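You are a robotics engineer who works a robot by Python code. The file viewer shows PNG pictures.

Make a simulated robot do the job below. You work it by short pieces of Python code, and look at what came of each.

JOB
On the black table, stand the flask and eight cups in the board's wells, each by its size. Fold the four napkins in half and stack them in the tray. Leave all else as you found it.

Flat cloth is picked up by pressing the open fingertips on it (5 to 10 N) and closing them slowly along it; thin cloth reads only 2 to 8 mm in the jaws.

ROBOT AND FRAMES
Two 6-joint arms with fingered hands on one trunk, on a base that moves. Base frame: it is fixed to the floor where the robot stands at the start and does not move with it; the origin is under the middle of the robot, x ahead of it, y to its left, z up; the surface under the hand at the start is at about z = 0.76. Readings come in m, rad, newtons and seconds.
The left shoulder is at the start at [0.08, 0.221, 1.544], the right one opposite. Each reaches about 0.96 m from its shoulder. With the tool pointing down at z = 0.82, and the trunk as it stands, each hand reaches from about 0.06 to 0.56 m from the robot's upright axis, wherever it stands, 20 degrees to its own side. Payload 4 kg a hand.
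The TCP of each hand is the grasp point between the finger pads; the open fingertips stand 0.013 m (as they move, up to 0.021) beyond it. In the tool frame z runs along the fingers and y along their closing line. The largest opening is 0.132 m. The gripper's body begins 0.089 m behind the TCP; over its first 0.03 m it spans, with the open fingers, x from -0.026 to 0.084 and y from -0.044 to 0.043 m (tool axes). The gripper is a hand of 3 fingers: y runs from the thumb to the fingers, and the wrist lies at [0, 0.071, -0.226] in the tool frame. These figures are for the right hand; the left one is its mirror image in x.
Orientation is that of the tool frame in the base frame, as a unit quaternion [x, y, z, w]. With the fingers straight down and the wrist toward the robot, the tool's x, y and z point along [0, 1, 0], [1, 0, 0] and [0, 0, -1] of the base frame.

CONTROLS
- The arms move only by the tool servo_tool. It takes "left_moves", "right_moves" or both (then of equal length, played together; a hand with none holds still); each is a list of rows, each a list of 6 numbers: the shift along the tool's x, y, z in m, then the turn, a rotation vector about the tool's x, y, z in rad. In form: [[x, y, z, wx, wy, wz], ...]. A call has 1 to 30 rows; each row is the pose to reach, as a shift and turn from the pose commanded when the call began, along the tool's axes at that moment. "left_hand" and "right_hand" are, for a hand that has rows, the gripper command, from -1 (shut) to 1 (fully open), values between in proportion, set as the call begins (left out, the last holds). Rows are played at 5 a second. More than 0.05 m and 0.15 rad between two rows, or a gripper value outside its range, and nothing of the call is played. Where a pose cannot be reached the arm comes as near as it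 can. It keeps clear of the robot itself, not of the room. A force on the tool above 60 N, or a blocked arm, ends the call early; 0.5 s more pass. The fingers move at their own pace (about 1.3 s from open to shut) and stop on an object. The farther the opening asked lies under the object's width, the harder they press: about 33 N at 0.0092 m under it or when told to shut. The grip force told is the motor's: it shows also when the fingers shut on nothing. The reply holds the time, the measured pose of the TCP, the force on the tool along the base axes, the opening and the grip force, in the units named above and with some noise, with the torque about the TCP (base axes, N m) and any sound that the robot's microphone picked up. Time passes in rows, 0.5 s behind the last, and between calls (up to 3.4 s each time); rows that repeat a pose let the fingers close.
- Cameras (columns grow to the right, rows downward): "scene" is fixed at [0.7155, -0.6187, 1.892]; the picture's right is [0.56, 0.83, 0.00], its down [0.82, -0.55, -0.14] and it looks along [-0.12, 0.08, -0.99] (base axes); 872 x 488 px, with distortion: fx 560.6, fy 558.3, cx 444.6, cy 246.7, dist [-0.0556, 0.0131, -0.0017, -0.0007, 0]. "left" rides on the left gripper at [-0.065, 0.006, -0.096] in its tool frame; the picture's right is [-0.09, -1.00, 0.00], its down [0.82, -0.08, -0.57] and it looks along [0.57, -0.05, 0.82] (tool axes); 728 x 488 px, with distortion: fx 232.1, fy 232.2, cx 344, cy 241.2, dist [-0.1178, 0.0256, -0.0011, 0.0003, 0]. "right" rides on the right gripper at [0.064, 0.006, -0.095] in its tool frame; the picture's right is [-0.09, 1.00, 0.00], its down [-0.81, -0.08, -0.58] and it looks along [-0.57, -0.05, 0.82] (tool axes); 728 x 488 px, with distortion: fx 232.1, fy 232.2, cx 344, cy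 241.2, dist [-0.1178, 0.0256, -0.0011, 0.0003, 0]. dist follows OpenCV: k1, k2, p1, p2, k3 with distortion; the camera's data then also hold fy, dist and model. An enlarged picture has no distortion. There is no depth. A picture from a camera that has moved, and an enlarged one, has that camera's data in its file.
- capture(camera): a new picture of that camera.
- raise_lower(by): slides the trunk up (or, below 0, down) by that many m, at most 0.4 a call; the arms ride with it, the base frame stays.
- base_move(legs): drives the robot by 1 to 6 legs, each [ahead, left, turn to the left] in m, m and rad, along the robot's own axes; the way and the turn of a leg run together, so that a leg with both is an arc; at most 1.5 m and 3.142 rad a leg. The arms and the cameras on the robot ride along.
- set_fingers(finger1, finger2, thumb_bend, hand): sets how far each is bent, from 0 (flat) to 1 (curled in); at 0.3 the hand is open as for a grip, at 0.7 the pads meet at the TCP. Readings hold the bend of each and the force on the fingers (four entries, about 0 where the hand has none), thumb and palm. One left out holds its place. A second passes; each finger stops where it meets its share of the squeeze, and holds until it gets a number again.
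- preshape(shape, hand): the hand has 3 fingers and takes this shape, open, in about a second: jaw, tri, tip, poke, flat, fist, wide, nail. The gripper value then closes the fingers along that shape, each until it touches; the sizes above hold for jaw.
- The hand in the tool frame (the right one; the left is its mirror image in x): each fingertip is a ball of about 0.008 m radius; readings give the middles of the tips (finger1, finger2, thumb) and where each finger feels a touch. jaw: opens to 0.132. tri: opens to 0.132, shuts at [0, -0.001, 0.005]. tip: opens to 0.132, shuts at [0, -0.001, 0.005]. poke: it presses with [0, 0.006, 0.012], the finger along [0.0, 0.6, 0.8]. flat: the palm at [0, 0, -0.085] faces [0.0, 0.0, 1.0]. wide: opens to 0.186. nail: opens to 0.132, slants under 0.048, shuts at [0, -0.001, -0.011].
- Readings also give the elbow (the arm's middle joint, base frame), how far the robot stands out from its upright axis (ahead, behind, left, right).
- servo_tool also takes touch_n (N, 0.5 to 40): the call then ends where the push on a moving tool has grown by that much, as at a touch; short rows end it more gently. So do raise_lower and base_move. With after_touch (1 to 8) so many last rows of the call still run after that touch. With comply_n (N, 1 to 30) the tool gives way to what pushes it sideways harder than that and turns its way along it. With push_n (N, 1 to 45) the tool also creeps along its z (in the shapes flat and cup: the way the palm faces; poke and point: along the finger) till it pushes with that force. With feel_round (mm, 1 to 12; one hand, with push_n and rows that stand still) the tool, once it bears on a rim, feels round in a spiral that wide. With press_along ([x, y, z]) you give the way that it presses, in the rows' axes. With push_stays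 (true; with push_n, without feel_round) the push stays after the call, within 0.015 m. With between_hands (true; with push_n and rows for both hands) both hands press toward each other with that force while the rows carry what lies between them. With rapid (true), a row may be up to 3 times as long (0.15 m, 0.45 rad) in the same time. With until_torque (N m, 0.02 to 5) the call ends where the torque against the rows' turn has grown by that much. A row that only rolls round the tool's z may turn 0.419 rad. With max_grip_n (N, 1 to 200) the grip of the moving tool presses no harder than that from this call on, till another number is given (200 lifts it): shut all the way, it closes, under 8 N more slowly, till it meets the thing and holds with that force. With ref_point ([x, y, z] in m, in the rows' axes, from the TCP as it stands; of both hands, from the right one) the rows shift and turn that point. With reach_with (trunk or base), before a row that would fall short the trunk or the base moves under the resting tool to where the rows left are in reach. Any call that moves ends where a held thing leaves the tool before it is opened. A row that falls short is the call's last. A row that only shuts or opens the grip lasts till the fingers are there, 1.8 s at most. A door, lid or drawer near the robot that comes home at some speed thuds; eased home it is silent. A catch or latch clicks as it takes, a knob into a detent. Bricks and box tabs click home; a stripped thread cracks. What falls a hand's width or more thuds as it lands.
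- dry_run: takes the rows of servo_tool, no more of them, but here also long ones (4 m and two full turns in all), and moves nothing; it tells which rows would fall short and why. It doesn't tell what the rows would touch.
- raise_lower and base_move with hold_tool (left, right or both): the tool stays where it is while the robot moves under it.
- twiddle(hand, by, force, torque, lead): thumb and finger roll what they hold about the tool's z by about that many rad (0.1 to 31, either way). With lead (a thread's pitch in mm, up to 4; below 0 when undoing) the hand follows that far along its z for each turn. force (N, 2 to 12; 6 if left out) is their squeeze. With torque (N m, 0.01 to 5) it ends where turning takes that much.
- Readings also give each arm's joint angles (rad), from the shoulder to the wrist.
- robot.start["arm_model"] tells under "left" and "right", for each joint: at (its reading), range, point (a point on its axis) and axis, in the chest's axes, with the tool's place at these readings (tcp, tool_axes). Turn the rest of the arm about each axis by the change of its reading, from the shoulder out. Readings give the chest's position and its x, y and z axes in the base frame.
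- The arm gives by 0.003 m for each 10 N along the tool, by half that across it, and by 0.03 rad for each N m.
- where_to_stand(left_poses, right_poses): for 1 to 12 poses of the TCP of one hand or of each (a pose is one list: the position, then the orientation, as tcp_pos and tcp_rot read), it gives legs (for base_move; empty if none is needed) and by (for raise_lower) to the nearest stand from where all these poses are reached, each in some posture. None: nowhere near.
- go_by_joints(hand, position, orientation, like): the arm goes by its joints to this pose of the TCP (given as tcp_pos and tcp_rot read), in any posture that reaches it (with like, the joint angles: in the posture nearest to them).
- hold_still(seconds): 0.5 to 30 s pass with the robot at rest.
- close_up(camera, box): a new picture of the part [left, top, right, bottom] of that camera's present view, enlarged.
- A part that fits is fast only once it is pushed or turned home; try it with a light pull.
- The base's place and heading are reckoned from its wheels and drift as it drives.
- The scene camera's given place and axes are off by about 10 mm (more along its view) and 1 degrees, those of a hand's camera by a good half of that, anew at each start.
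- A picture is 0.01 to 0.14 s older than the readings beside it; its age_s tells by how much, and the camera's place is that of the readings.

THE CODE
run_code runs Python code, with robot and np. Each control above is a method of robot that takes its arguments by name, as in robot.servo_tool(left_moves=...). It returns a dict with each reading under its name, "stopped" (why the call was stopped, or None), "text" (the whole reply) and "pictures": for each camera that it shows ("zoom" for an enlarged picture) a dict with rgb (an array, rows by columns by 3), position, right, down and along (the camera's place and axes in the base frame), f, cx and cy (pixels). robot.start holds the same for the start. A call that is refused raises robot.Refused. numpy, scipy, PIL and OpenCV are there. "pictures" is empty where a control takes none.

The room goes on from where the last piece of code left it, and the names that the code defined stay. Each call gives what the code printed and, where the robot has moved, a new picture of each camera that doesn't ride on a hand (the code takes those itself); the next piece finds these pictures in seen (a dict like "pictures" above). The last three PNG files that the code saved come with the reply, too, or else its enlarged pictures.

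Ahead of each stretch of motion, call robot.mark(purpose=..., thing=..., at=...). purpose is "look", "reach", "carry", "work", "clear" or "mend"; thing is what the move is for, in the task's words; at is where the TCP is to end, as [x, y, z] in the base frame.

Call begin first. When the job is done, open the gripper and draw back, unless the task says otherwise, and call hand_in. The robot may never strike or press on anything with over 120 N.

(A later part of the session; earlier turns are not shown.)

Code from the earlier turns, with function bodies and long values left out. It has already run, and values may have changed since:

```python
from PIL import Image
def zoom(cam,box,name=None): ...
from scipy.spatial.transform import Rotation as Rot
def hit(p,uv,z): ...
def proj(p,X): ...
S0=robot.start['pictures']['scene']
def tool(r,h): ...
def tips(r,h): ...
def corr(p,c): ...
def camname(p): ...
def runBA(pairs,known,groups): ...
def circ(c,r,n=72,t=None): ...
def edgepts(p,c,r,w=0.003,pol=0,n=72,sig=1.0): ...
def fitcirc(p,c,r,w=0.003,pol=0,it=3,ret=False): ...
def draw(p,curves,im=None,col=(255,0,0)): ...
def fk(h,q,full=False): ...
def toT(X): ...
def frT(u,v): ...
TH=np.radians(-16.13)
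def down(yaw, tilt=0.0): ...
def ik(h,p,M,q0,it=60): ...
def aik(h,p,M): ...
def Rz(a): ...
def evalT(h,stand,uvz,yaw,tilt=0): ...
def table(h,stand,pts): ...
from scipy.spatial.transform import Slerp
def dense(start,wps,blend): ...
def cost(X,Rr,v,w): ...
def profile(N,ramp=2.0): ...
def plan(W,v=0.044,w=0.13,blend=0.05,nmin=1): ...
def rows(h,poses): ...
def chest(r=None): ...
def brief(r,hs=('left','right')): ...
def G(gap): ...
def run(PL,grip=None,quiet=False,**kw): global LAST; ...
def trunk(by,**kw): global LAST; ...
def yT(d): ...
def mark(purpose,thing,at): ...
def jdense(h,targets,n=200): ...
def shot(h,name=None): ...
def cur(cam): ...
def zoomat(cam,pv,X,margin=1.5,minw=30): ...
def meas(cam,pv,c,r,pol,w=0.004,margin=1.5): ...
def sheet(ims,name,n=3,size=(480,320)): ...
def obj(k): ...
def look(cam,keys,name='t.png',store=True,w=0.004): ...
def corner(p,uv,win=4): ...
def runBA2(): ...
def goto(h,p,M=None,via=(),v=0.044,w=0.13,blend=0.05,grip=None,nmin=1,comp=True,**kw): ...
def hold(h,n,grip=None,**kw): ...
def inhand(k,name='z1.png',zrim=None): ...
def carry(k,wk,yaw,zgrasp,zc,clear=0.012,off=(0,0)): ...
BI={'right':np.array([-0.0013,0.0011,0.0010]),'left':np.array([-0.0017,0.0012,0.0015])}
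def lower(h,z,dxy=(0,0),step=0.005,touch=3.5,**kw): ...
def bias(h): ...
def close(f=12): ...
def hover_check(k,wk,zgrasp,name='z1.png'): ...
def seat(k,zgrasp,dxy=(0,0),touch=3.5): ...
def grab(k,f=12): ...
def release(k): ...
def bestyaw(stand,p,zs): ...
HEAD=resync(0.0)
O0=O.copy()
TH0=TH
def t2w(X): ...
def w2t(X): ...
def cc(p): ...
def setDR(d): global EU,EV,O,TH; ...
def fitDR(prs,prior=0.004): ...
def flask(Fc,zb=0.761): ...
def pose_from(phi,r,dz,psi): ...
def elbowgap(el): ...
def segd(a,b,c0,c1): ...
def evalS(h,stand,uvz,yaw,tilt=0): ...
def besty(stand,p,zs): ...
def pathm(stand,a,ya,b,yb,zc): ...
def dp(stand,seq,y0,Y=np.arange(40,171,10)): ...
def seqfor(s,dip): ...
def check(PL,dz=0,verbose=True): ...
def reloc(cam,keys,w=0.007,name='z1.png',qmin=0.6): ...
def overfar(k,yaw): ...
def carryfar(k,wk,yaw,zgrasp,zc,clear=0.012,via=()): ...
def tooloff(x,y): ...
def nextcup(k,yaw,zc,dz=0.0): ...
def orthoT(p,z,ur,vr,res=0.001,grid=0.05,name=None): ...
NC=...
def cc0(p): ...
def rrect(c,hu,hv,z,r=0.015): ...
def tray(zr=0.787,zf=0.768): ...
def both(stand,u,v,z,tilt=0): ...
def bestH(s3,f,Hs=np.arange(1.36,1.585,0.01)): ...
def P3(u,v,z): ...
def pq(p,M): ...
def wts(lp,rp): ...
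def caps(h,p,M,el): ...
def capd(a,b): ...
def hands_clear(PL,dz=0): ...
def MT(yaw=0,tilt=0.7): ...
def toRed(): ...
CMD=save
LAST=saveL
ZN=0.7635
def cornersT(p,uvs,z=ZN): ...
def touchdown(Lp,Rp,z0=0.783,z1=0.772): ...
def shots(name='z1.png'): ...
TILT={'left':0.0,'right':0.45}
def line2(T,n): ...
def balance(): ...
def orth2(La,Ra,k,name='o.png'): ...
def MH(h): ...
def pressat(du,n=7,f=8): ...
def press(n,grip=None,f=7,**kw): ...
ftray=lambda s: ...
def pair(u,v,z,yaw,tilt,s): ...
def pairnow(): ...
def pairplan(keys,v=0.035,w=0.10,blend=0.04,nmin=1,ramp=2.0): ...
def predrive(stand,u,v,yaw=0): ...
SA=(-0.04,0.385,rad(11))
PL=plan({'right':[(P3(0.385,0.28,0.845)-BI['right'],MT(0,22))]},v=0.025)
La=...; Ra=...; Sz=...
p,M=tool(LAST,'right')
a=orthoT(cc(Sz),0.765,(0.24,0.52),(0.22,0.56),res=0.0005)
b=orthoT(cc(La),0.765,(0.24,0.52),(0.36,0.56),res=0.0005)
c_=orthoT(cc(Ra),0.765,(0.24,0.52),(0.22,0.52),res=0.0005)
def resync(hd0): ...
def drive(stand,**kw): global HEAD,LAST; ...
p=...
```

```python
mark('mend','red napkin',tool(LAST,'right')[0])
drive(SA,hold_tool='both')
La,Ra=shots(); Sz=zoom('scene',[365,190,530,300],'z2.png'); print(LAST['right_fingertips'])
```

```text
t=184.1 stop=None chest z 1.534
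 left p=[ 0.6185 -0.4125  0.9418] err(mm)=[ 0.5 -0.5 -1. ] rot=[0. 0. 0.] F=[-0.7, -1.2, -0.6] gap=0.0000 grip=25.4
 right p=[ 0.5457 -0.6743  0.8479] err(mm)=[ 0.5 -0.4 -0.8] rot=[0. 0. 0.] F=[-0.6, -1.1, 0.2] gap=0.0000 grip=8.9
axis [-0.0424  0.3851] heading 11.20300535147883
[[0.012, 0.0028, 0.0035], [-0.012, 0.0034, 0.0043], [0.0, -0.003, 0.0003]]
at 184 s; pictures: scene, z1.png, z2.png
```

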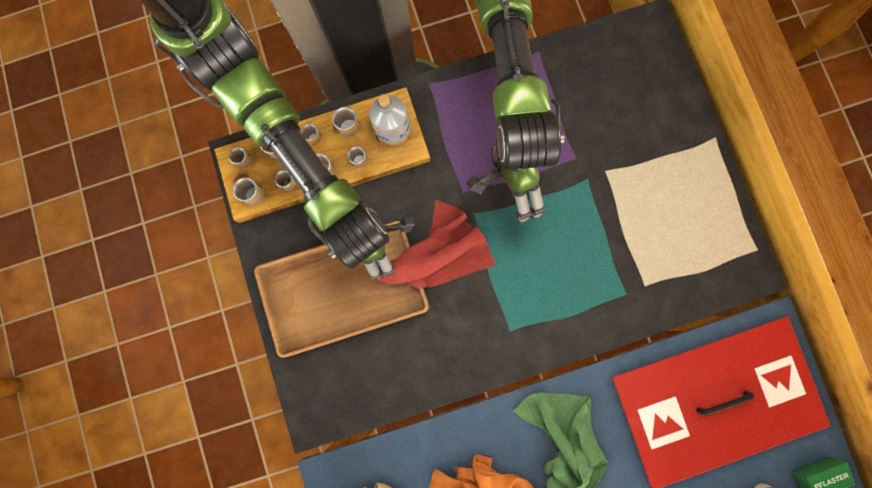

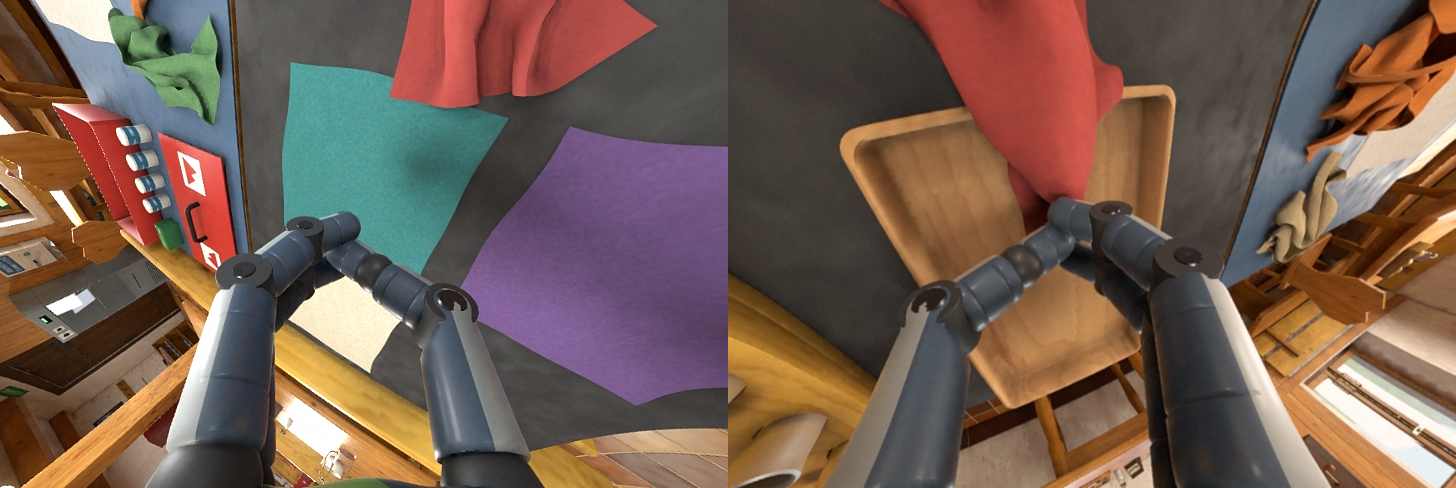

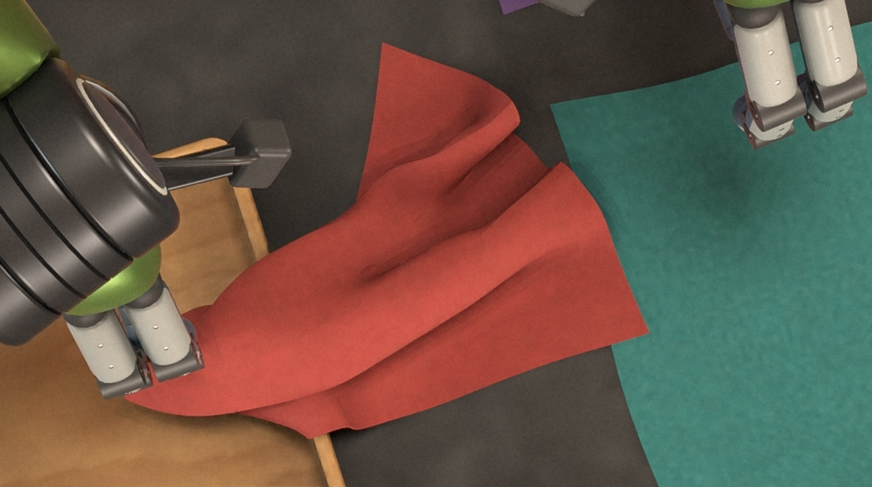

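```python
EU0=np.array([np.cos(TH0),np.sin(TH0)]); EV0=np.array([-np.sin(TH0),np.cos(TH0)])
def true_of_T(uv): return np.array([*(O0+uv[0]*EU0+uv[1]*EV0),0])
# corners (near-right, near-left, far-left, far-right) in table coordinates, from sharp scene enlargements
NCT={}
for k in ('purple','teal','cream'):
    NCT[k]=toT(hit(cc(S0),[corner(S0,uv,3) for uv in NC[k]],ZN))
print(NCT)
def relocC(obs,prior=0.004):
    prs=[]
    for p,k,i in obs:
        uv0=proj(cc(p),P3(*NCT[k][i],ZN))
        if not(8<uv0[0]<720 and 8<uv0[1]<480): print(k,i,'out'); continue
        uv=corner(p,corner(p,uv0,9),3); X=hit(cc(p),uv,ZN); print(k,i,uv0.round(1),uv.round(1),((toT(X)-NCT[k][i])*1000).round(1))
        prs.append((true_of_T(NCT[k][i]),X))
    fitDR(prs,prior)
relocC([(La,'teal',3),(La,'teal',0),(La,'purple',3),(La,'purple',0)])
pr=toT(tool(LAST,'right')[0]); print(pr)
```

```text
{'purple': array([[0.0281, 0.4869],
       [0.0308, 0.7351],
       [0.2835, 0.729 ],
       [0.2801, 0.481 ]]), 'teal': array([[0.3291, 0.4869],
       [0.3308, 0.7368],
       [0.5831, 0.7306],
       [0.5793, 0.4812]]), 'cream': array([[0.3275, 0.7767],
       [0.3305, 1.0266],
       [0.5826, 1.0204],
       [0.5793, 0.7704]])}
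teal 3 [290.5  62.9] [290.3  61.8] [ 0.5 -1.2]
teal 0 [507.6 117.9] [508.6 117.9] [-0.8 -0.2]
purple 3 [569.7 127.7] [570.  125.6] [ 0.7 -1.5]
purple 0 out
DR [ 0.0039 -0.0045 -0.001 ] res(mm) [-0.2  0.1  0.8 -1.1 -0.3  0.5]
[0.3857 0.285 ]
at 184 s; pictures: none, as the robot has not moved
```

```python
YAW=0; TILT.update(left=0.1,right=-0.1)
PL=plan({'right':[(P3(0.392,0.278,0.86)-BI['right'],MT(0,14))],'left':jdense('left',[(P3(0.349,0.452,0.812)-BI['left'],MH('left'))])},v=0.03)
if check(PL) and hands_clear(PL):
    mark('mend','red napkin',P3(0.349,0.452,0.812))
    run(PL,grip={'right':G(0.055),'left':G(0.004)})
    La,Ra=shots(); Sz=zoom('scene',[365,190,530,300],'z2.png')
```

```text
right rows 8 margins [1.74 0.98 0.92 2.74 0.06 2.7 ] dmax 0.557 dq 0.03 elbowgap 0.086 flask 0.164
left rows 8 margins [1.3  1.08 0.79 2.62 0.11 2.64] dmax 0.678 dq 0.16 elbowgap 0.115 flask 0.177
hand-hand 0.025  hand-flask 0.131  zmin 0.813 vmax 0.552
t=186.3 stop=None chest z 1.534
 right p=[ 0.5496 -0.6833  0.8599] err(mm)=[ 0.3 -0.9 -0.9] rot=[ 0.    -0.002 -0.   ] F=[-0.3, -0.2, -0.3] gap=0.0543 grip=0.2
 left p=[ 0.5563 -0.504   0.8121] err(mm)=[-0.2 -0.8 -0.9] rot=[-0.001  0.    -0.001] F=[-0.1, 0.2, -0.6] gap=0.0046 grip=0.0
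  >> left joints allow a turn about the tool's z of: [3.491, -2.618] | right joints allow a turn about the tool's z of: [2.618, -3.316]
at 186 s; pictures: scene, z1.png, z2.png
```

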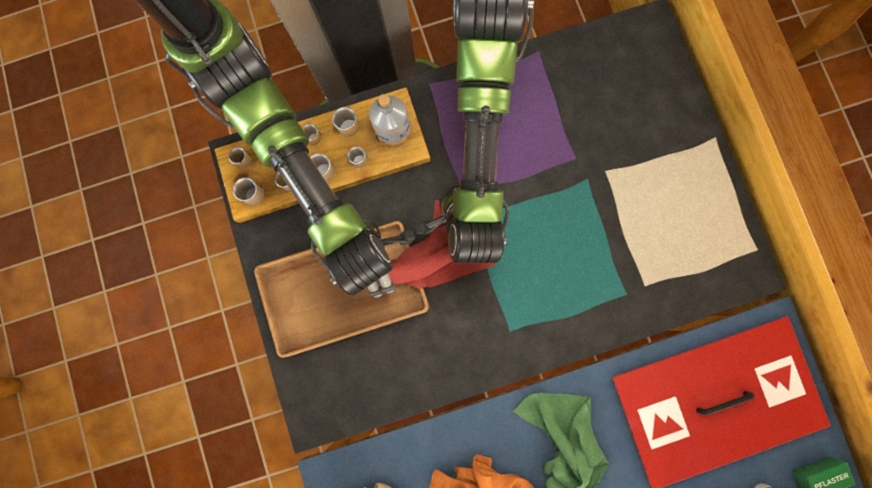

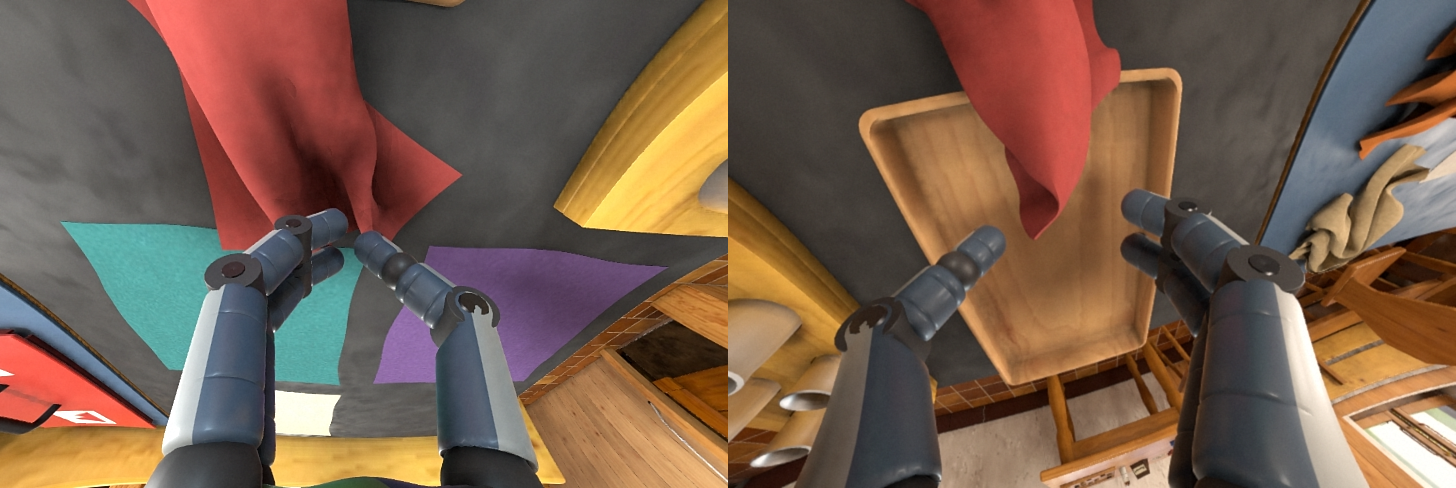

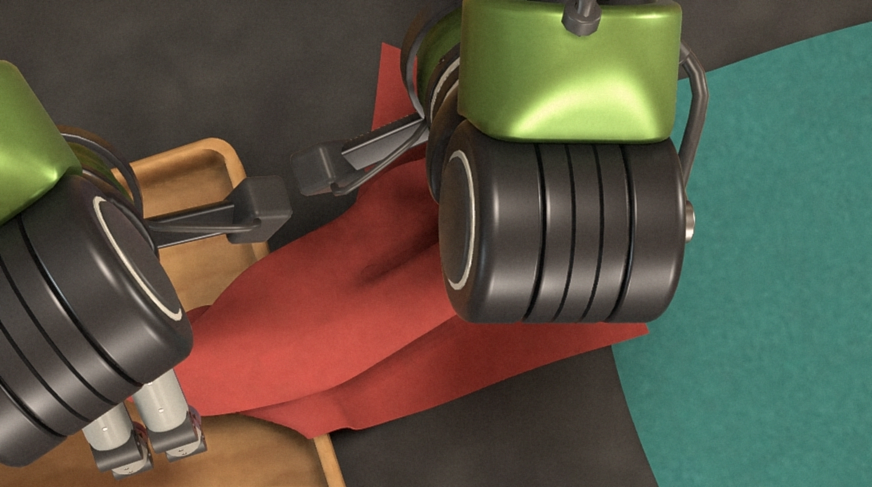

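```python
a=zoom('right',[220,80,420,260]); a['cam']='right'; b=zoom('left',[190,60,480,280]); b['cam']='left'
Image.fromarray(np.hstack([b['rgb'],a['rgb']])).save('z1.png'); RZa=a
print({k:v for k,v in a.items() if k!='rgb'})
```

```text
{'position': array([ 0.5499, -0.6176,  0.9545]), 'right': array([ 0.9014, -0.3588,  0.2424]), 'down': array([-0.4326, -0.7231,  0.5385]), 'along': array([-0.0179, -0.5903, -0.807 ]), 'f': 576.3, 'cx': 431.3, 'cy': 436.5, 'age_s': 0.04, 'cam': 'right'}
at 186 s; pictures: z1.png
```

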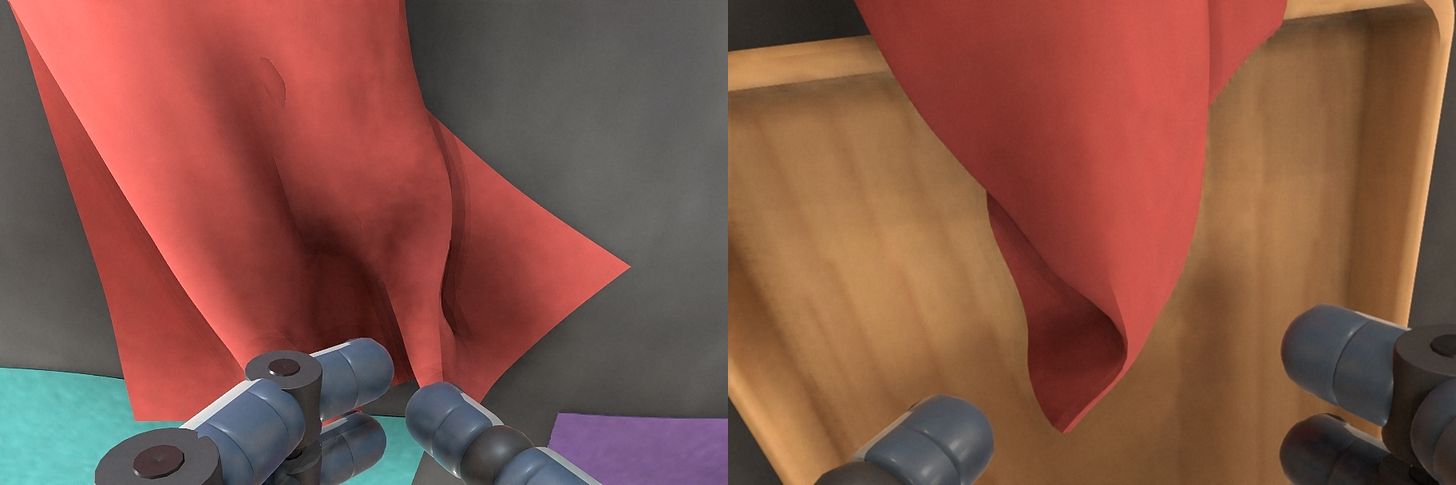

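```python
def down1(h,u,v,z,step=0.006,M=None,**kw):
    p0,M0=CMD[h]; p1=P3(u,v,z)-BI[h]; n=max(1,int(np.ceil(np.linalg.norm(p1-p0)/step))); M=MH(h) if M is None else M
    sl=Slerp([0,1],Rot.from_matrix([M0,M])); A={h:[(p0+(p1-p0)*(i+1)/n,sl((i+1)/n).as_matrix()) for i in range(n)]}
    if not (check(A) and hands_clear(A)): raise Exception('bad')
    r=run(A,**kw)
    if r['stopped'] and 'measured' in r['stopped']: CMD[h]=tool(r,h)
    return r
r=down1('left',0.349,0.450,0.7775,touch_n=3)
La=shot('left')
r=hold('left',4,grip=G(0.115))
Lb=shot('left'); Image.fromarray(np.hstack([La['rgb'],Lb['rgb']])).save('z1.png')
Image.fromarray(orthoT(cc(Lb),0.765,(0.22,0.52),(0.34,0.56),res=0.0005)).save('o.png')
```

```text
left rows 6 margins [1.3  1.48 0.62 2.62 0.15 2.64] dmax 0.704 dq 0.05 elbowgap 0.200 flask 0.176
hand-hand 0.028  hand-flask 0.130  zmin 0.778 vmax 0.452
t=188.2 stop=None chest z 1.534
 left p=[ 0.5559 -0.5062  0.7777] err(mm)=[-0.  -1.1 -0.8] rot=[ 0.    -0.001 -0.001] F=[-0.5, -0.1, 0.3] gap=0.0037 grip=0.0
  >> left joints allow a turn about the tool's z of: [0.873, -2.618]
t=190.6 stop=None chest z 1.534
 left p=[ 0.5563 -0.5057  0.7778] err(mm)=[ 0.4 -0.6 -0.7] rot=[-0.001  0.    -0.001] F=[0.1, 0.1, -0.1] gap=0.1141 grip=0.0
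  >> left joints allow a turn about the tool's z of: [0.873, -2.618]
at 191 s; pictures: scene, z1.png, o.png
```

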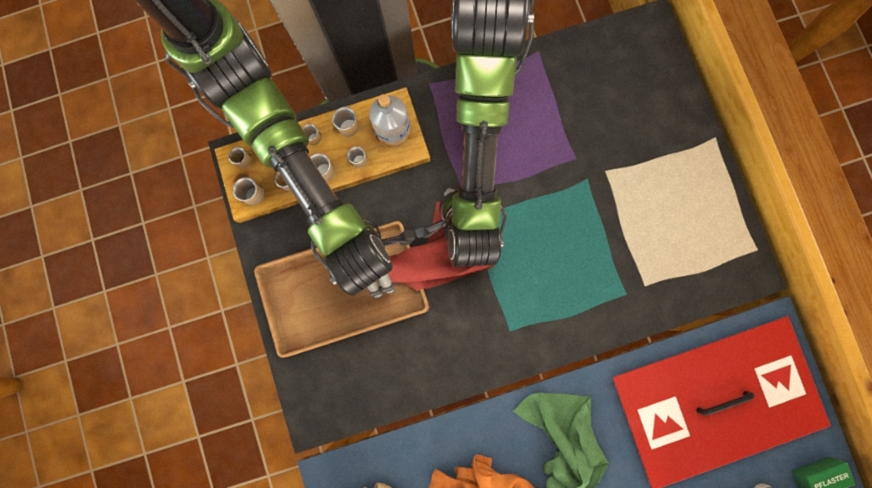

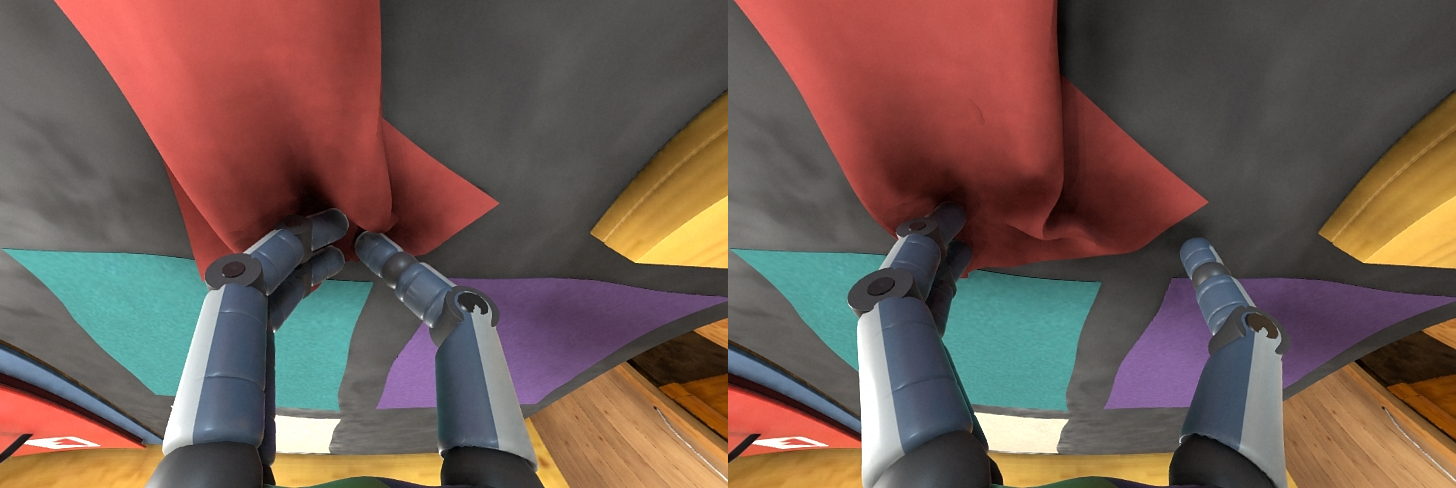

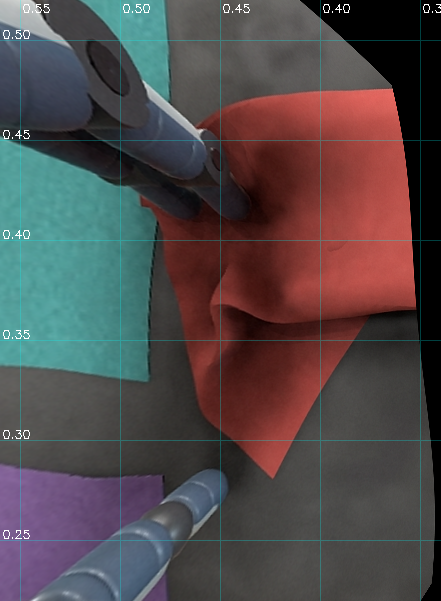

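```python
b=zoom('left',[120,130,500,300]); b['cam']='left'; Image.fromarray(b['rgb']).resize((1456,970),Image.LANCZOS).save('z1.png')
Sz=zoom('scene',[420,190,520,300],'z2.png'); Ra=shot('right','r.png')
print(toT(tips(LAST,'left')))
```

```text
[[0.414  0.4373]
 [0.416  0.4624]
 [0.2829 0.4496]]
at 191 s; pictures: z1.png, z2.png, r.png
```

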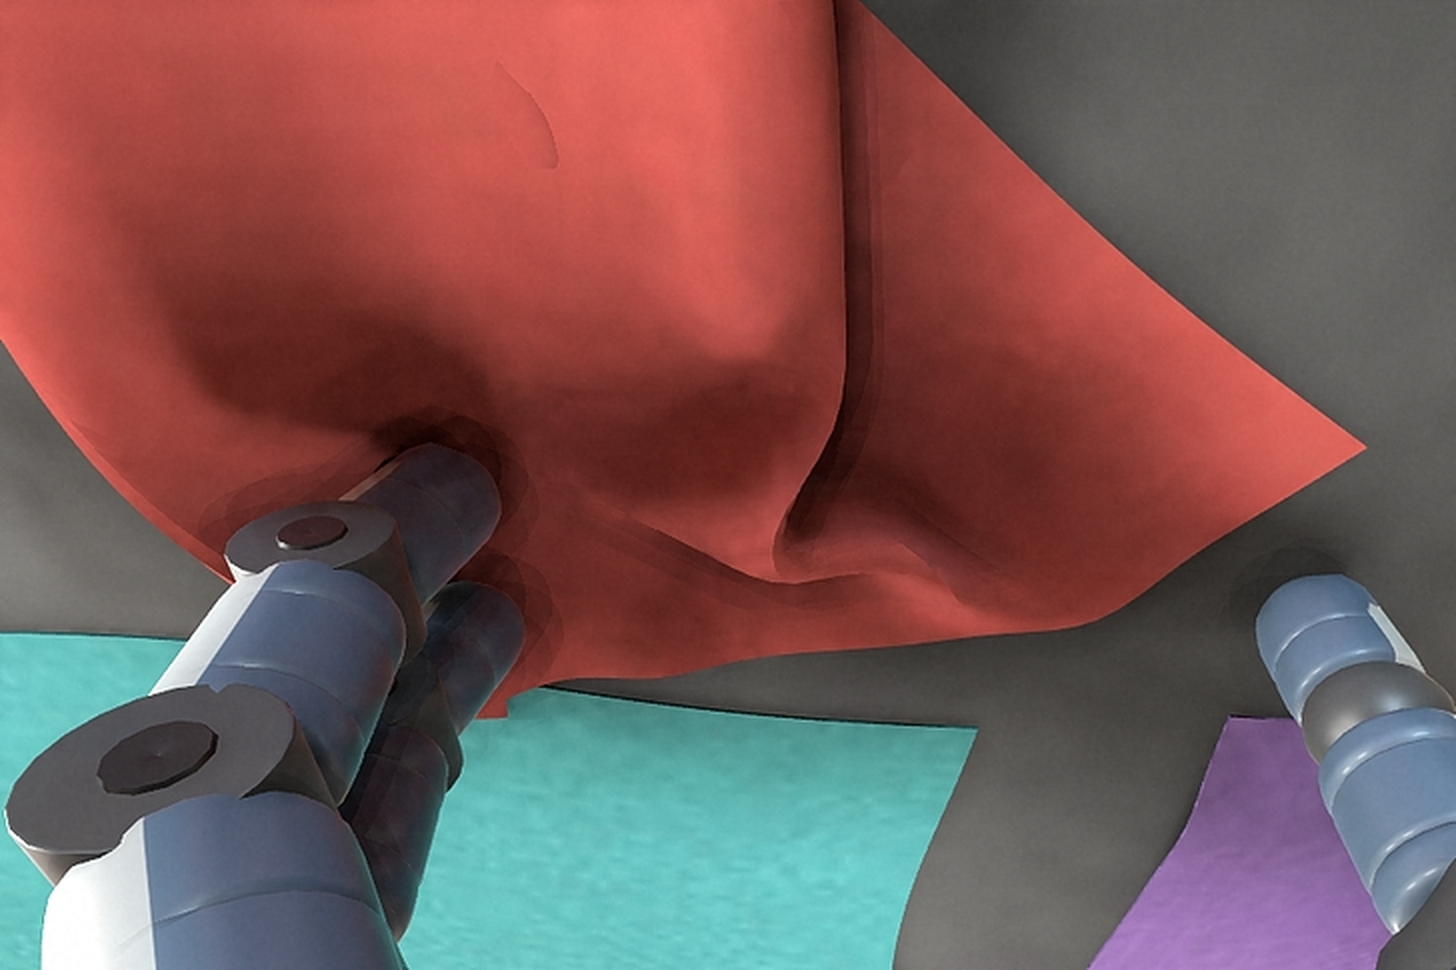

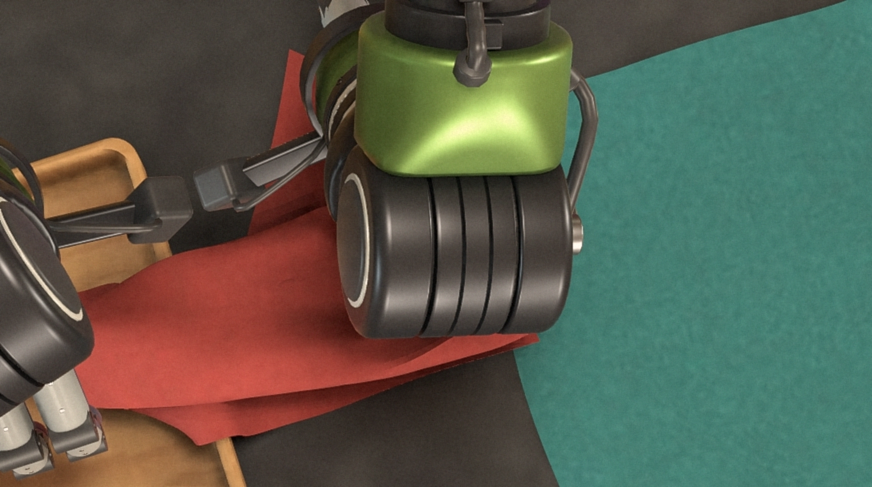

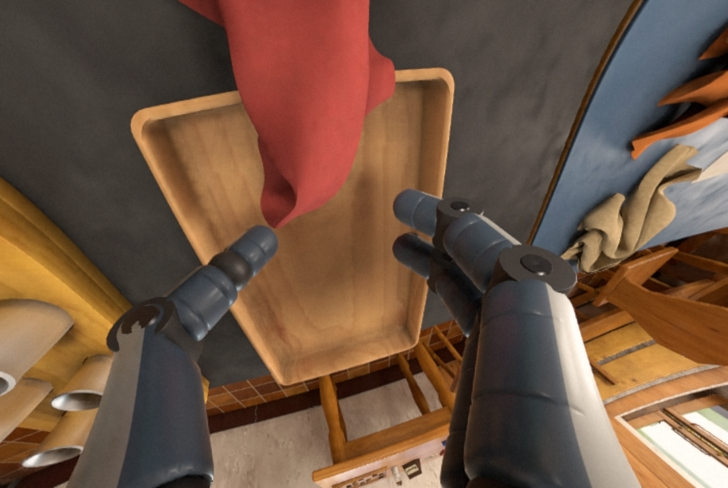

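```python
E=toT(hit(cc(b),np.array([(1366,447),(1215,547),(1100,622),(1000,633),(800,652),(660,678),(545,686),(505,700)])/2,0.7645))
sE=np.r_[0,np.cumsum(np.linalg.norm(np.diff(E,axis=0),axis=1))]; print(np.c_[E,sE])
mid=np.array([np.interp(0.123,sE,E[:,j]) for j in (0,1)]); print('mid',mid)
cen=mid+0.018*np.array([0.2,-0.98]); print(cen)
ML=MT(10,0.1)
r=down1('left',0.349,0.450,0.805,step=0.014)
PL=plan({'left':[(P3(*cen,0.800)-BI['left'],ML)]},v=0.015,nmin=4)
if check(PL) and hands_clear(PL): run(PL,grip={'left':G(0.046)})
La=shot('left','l.png'); Image.fromarray(orthoT(cc(La),0.765,(0.22,0.52),(0.34,0.56),res=0.0005)).save('o.png')
b=zoom('left',[150,110,530,290]); b['cam']='left'; Image.fromarray(b['rgb']).resize((1456,970),Image.LANCZOS).save('z1.png')
```

```text
[[0.2803 0.4241 0.    ]
 [0.297  0.4431 0.0253]
 [0.3118 0.4596 0.0474]
 [0.3286 0.4633 0.0646]
 [0.363  0.4704 0.0998]
 [0.388  0.4784 0.126 ]
 [0.4088 0.482  0.1472]
 [0.4167 0.4861 0.156 ]]
mid [0.3851 0.4775]
[0.3887 0.4599]
left rows 2 margins [1.3  1.48 0.74 2.62 0.16 2.64] dmax 0.693 dq 0.09 elbowgap 0.201 flask 0.176
hand-hand 0.028  hand-flask 0.130  zmin 0.792 vmax 0.450
t=191.4 stop=None chest z 1.534
 left p=[ 0.5561 -0.5056  0.8051] err(mm)=[ 0.2 -0.5 -0.9] rot=[-0.001  0.    -0.001] F=[-0.3, -0.2, -0.2] gap=0.1142 grip=0.0
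  >> left joints allow a turn about the tool's z of: [3.491, -2.618]
left rows 5 margins [1.31 1.5  0.58 2.56 0.17 2.58] dmax 0.707 dq 0.07 elbowgap 0.205 flask 0.180
hand-hand 0.028  hand-flask 0.134  zmin 0.801 vmax 0.460
t=193.0 stop=None chest z 1.534
 left p=[ 0.5967 -0.5079  0.7994] err(mm)=[-0.1 -1.2 -1.6] rot=[ 0.     0.005 -0.005] F=[-0.7, 0.2, -0.2] gap=0.0477 grip=3.0
  >> left joints allow a turn about the tool's z of: [3.491, -2.443]
at 193 s; pictures: scene, l.png, o.png, z1.png
```

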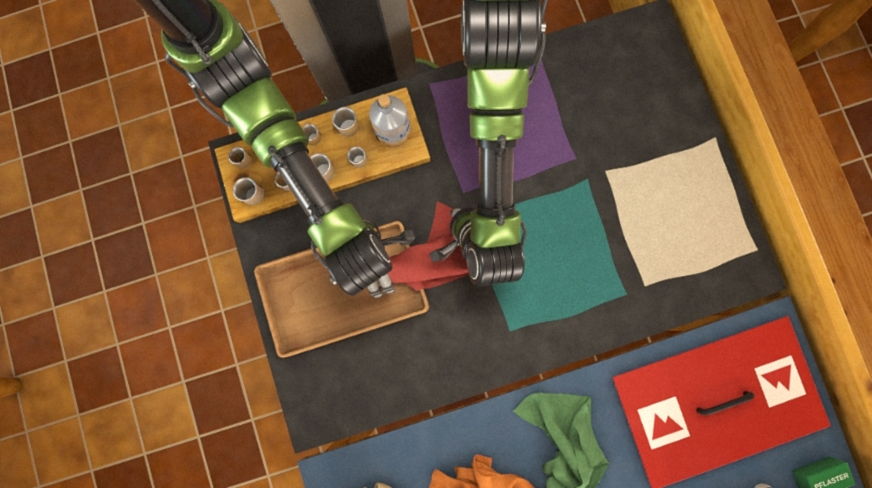

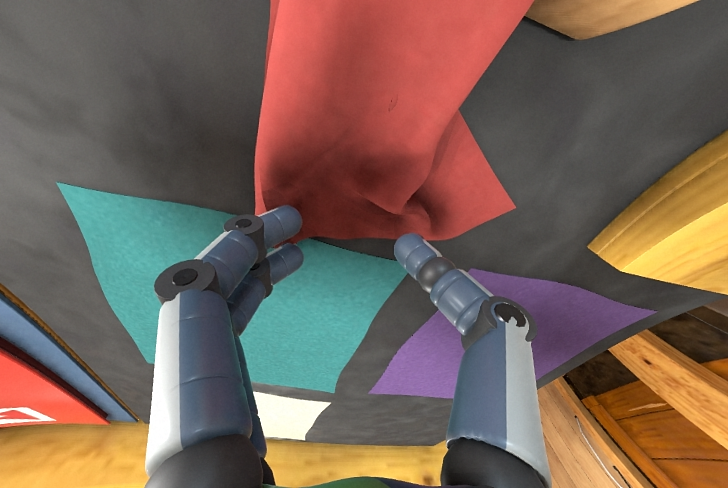

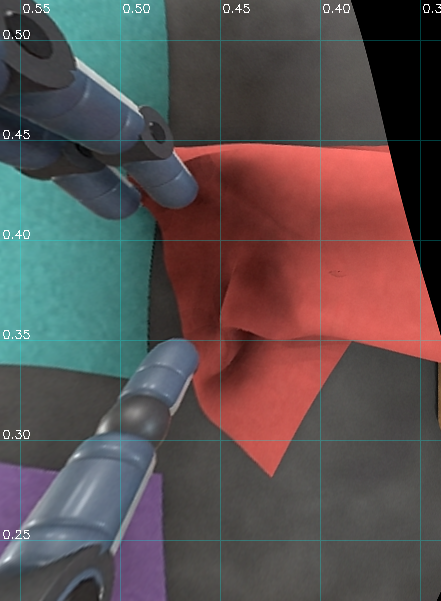

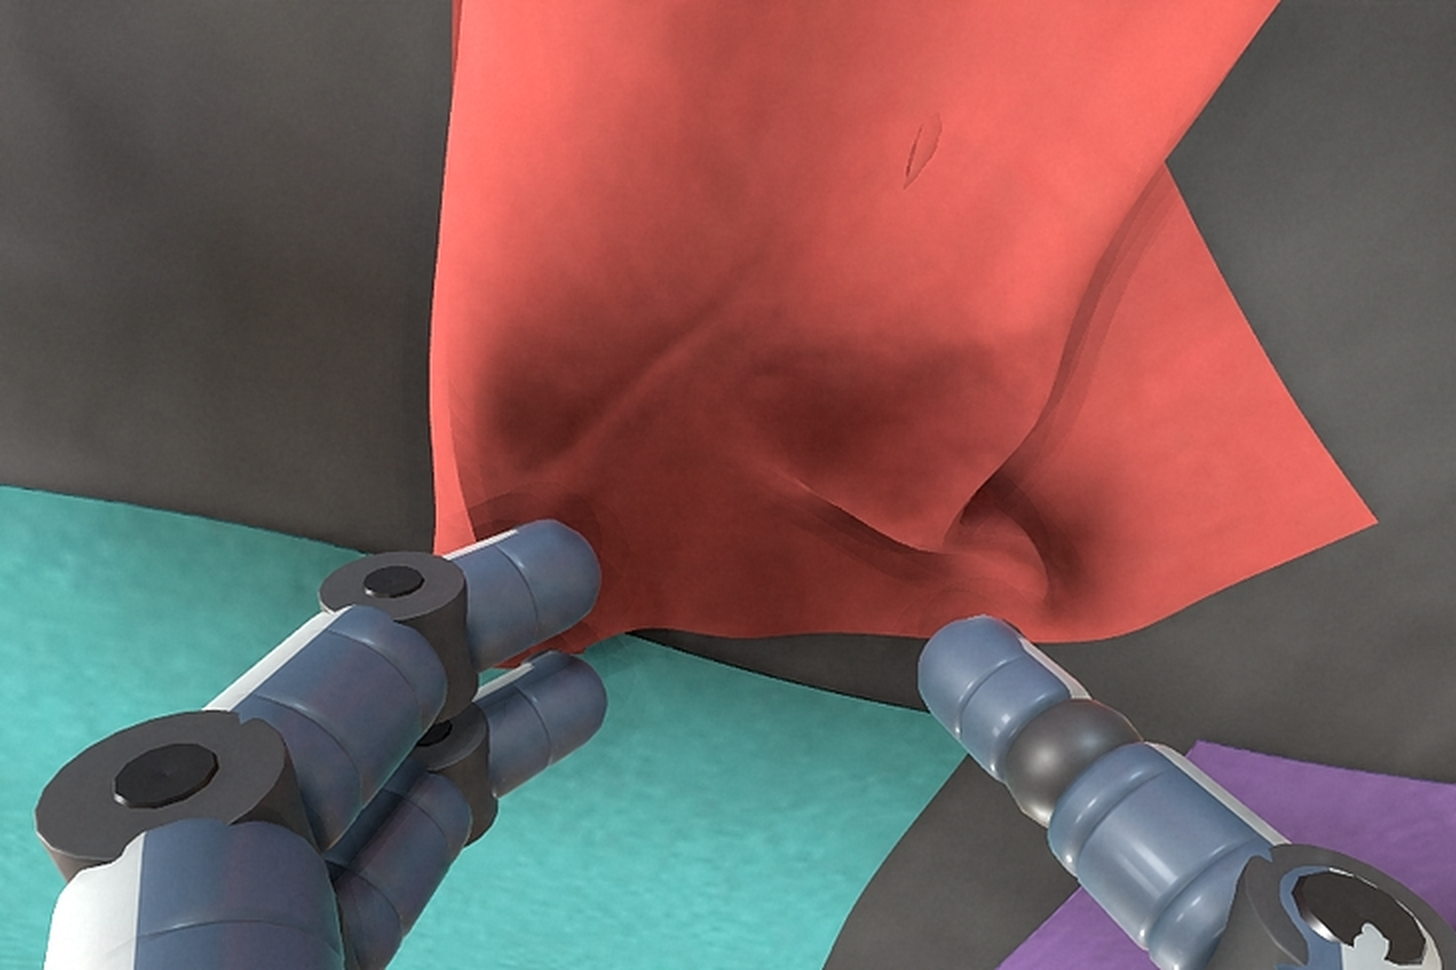

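```python
def press1(h,n,M,grip=None,f=7,**kw):
    p0=CMD[h][0]; r=run({h:[(p0,M)]*n},grip=None if grip is None else {h:grip},push_n=f,**kw); p,Mm=tool(r,h)
    CMD[h]=(p-BI[h]*[1,1,0],Mm) if (r['stopped'] and 'measured' in r['stopped']) else (np.array([*p0[:2],p[2]-0.0003*f]),M)
    print(r[h+'_fingertips']); return r
T0={h:(np.array(LAST[h+'_wrist_force']),np.array(LAST[h+'_torque'])) for h in CMD}
ML=MT(10,0.35)
down1('left',0.3865,0.457,0.778,step=0.008,M=ML)
press1('left',5,ML,f=7); balance()
La=shot('left','l.png')
```

```text
left rows 3 margins [1.36 1.55 0.25 2.56 0.33 2.59] dmax 0.721 dq 0.17 elbowgap 0.253 flask 0.216
hand-hand 0.046  hand-flask 0.165  zmin 0.779 vmax 0.459
t=194.3 stop=None chest z 1.534
 left p=[ 0.5938 -0.5099  0.7781] err(mm)=[-0.1 -1.1 -0.9] rot=[-0.004 -0.001  0.003] F=[-0.3, -0.1, 0.0] gap=0.0456 grip=0.1
  >> left joints allow a turn about the tool's z of: [0.175, -2.443]
t=195.2 stop=None chest z 1.534
 left p=[ 0.5951 -0.5106  0.775 ] err(mm)=[0. 0. 0.] rot=[-0.003 -0.002  0.003] F=[-0.3, 1.1, 5.7] gap=0.0460 grip=0.2
  >> left hand out of reach, approached as far as the arm can: row 3 (row 3: the arm is stretched; short by 0.0 m and 0.0 rad) | left joints allow a turn about the tool's z of: [0.0, -2.443]
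[[-0.0118, 0.0303, 0.0044], [0.0125, 0.0297, 0.0052], [-0.0002, -0.031, 0.0034]]
left Fz 5.9  centre of push x -0.0082 y 0.0050  tilt 0.49 roll -0.14 z 0.7750
right Fz 0.0  centre of push x -0.3488 y 0.6358  tilt 14.10 roll 0.04 z 0.8598
at 195 s; pictures: scene, l.png
```

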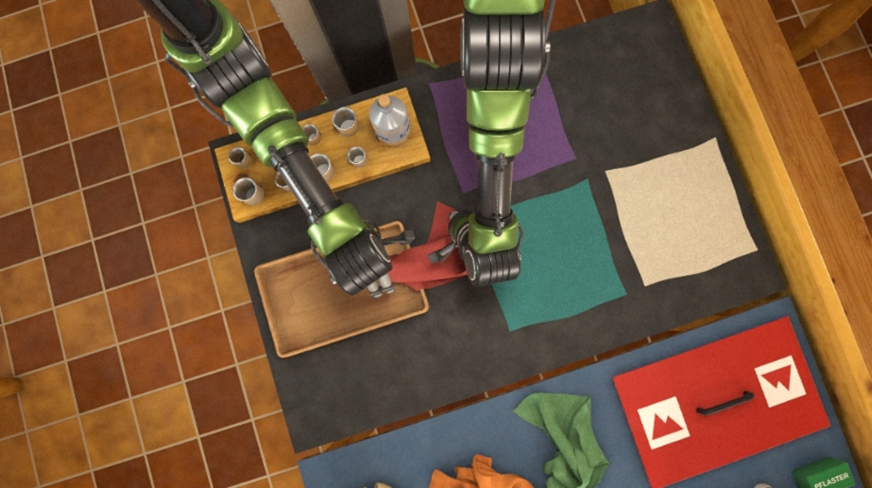

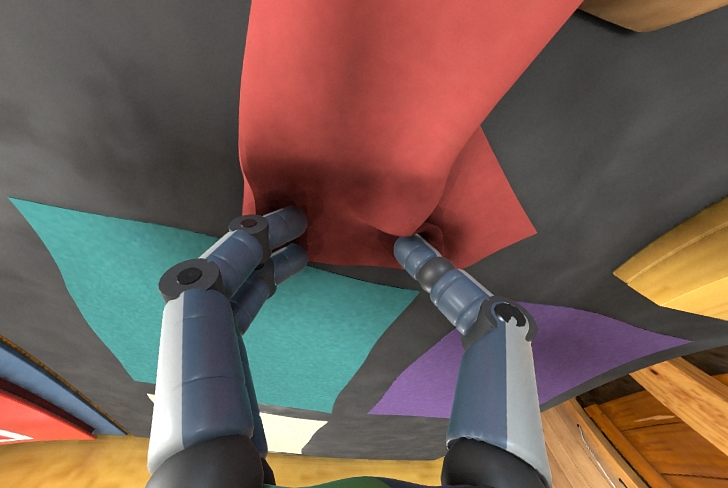

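```python
CMD['left']=(CMD['left'][0]+[0,0,0.001],ML)
r=press1('left',18,ML,grip=-1,f=6,max_grip_n=7.5)
La=shot('left','l.png'); b=zoom('left',[230,130,470,300]); Image.fromarray(b['rgb']).resize((1092,727),Image.LANCZOS).save('z1.png')
```

```text
t=199.2 stop=None chest z 1.534
 left p=[ 0.5959 -0.5103  0.7753] err(mm)=[0. 0. 0.] rot=[-0.008 -0.002  0.003] F=[0.5, -0.2, 5.0] gap=0.0000 grip=7.1
  >> left joints allow a turn about the tool's z of: [0.0, -2.443]
[[-0.0122, 0.0058, 0.0058], [0.012, 0.0053, 0.0037], [-0.0002, -0.006, 0.0037]]
at 199 s; pictures: scene, l.png, z1.png
```

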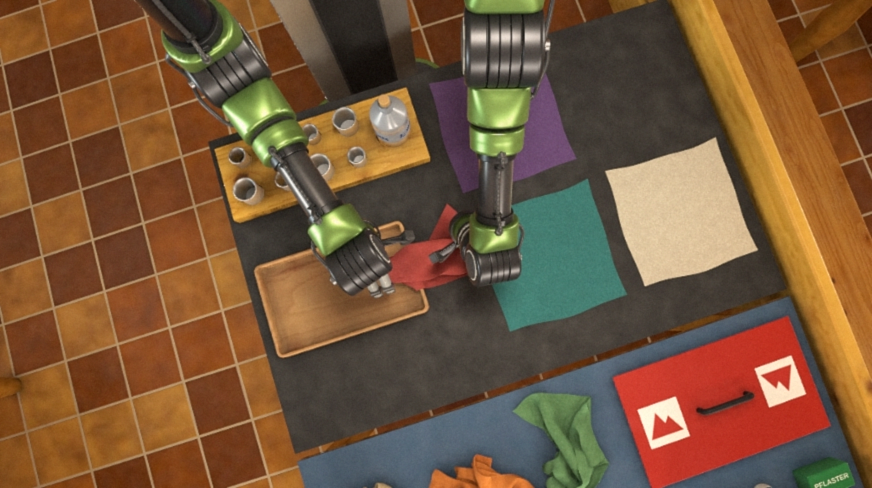

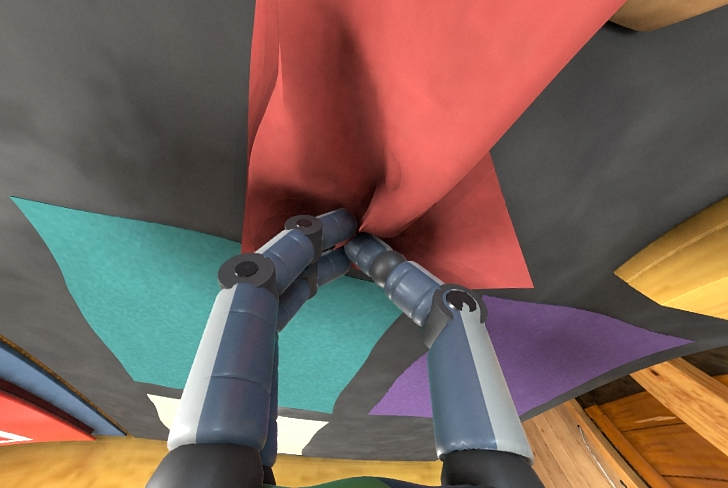

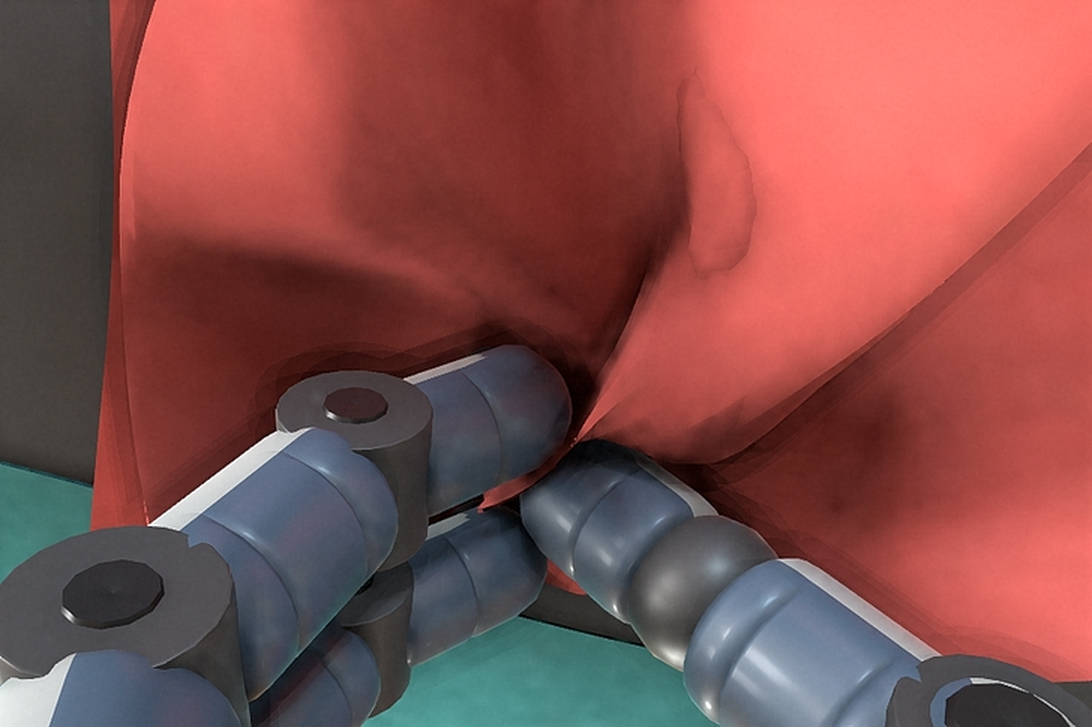

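```python
ML=MT(5,0.2)
r=down1('left',0.382,0.457,0.812,step=0.009,M=ML); print(r['left_fingertips'])
La=shot('left'); Ra=shot('right'); Image.fromarray(np.hstack([La['rgb'],Ra['rgb']])).save('l.png')
b=zoom('left',[200,100,500,320]); Image.fromarray(b['rgb']).resize((1092,727),Image.LANCZOS).save('z1.png')
Sz=zoom('scene',[400,190,530,300],'z2.png')
```

```text
left rows 5 margins [1.35 1.57 0.34 2.57 0.19 2.61] dmax 0.719 dq 0.14 elbowgap 0.230 flask 0.204
hand-hand 0.029  hand-flask 0.162  zmin 0.781 vmax 0.457
t=200.8 stop=None chest z 1.534
 left p=[ 0.5886 -0.5076  0.8142] err(mm)=[-1.  -0.   1.2] rot=[-0.002  0.004 -0.   ] F=[-0.5, 0.0, -0.2] gap=0.0000 grip=8.0
  >> left joints allow a turn about the tool's z of: [3.491, -2.443]
[[-0.0122, 0.0058, 0.0058], [0.012, 0.0053, 0.0037], [-0.0002, -0.006, 0.0037]]
at 204 s; pictures: scene, l.png, z1.png, z2.png
```

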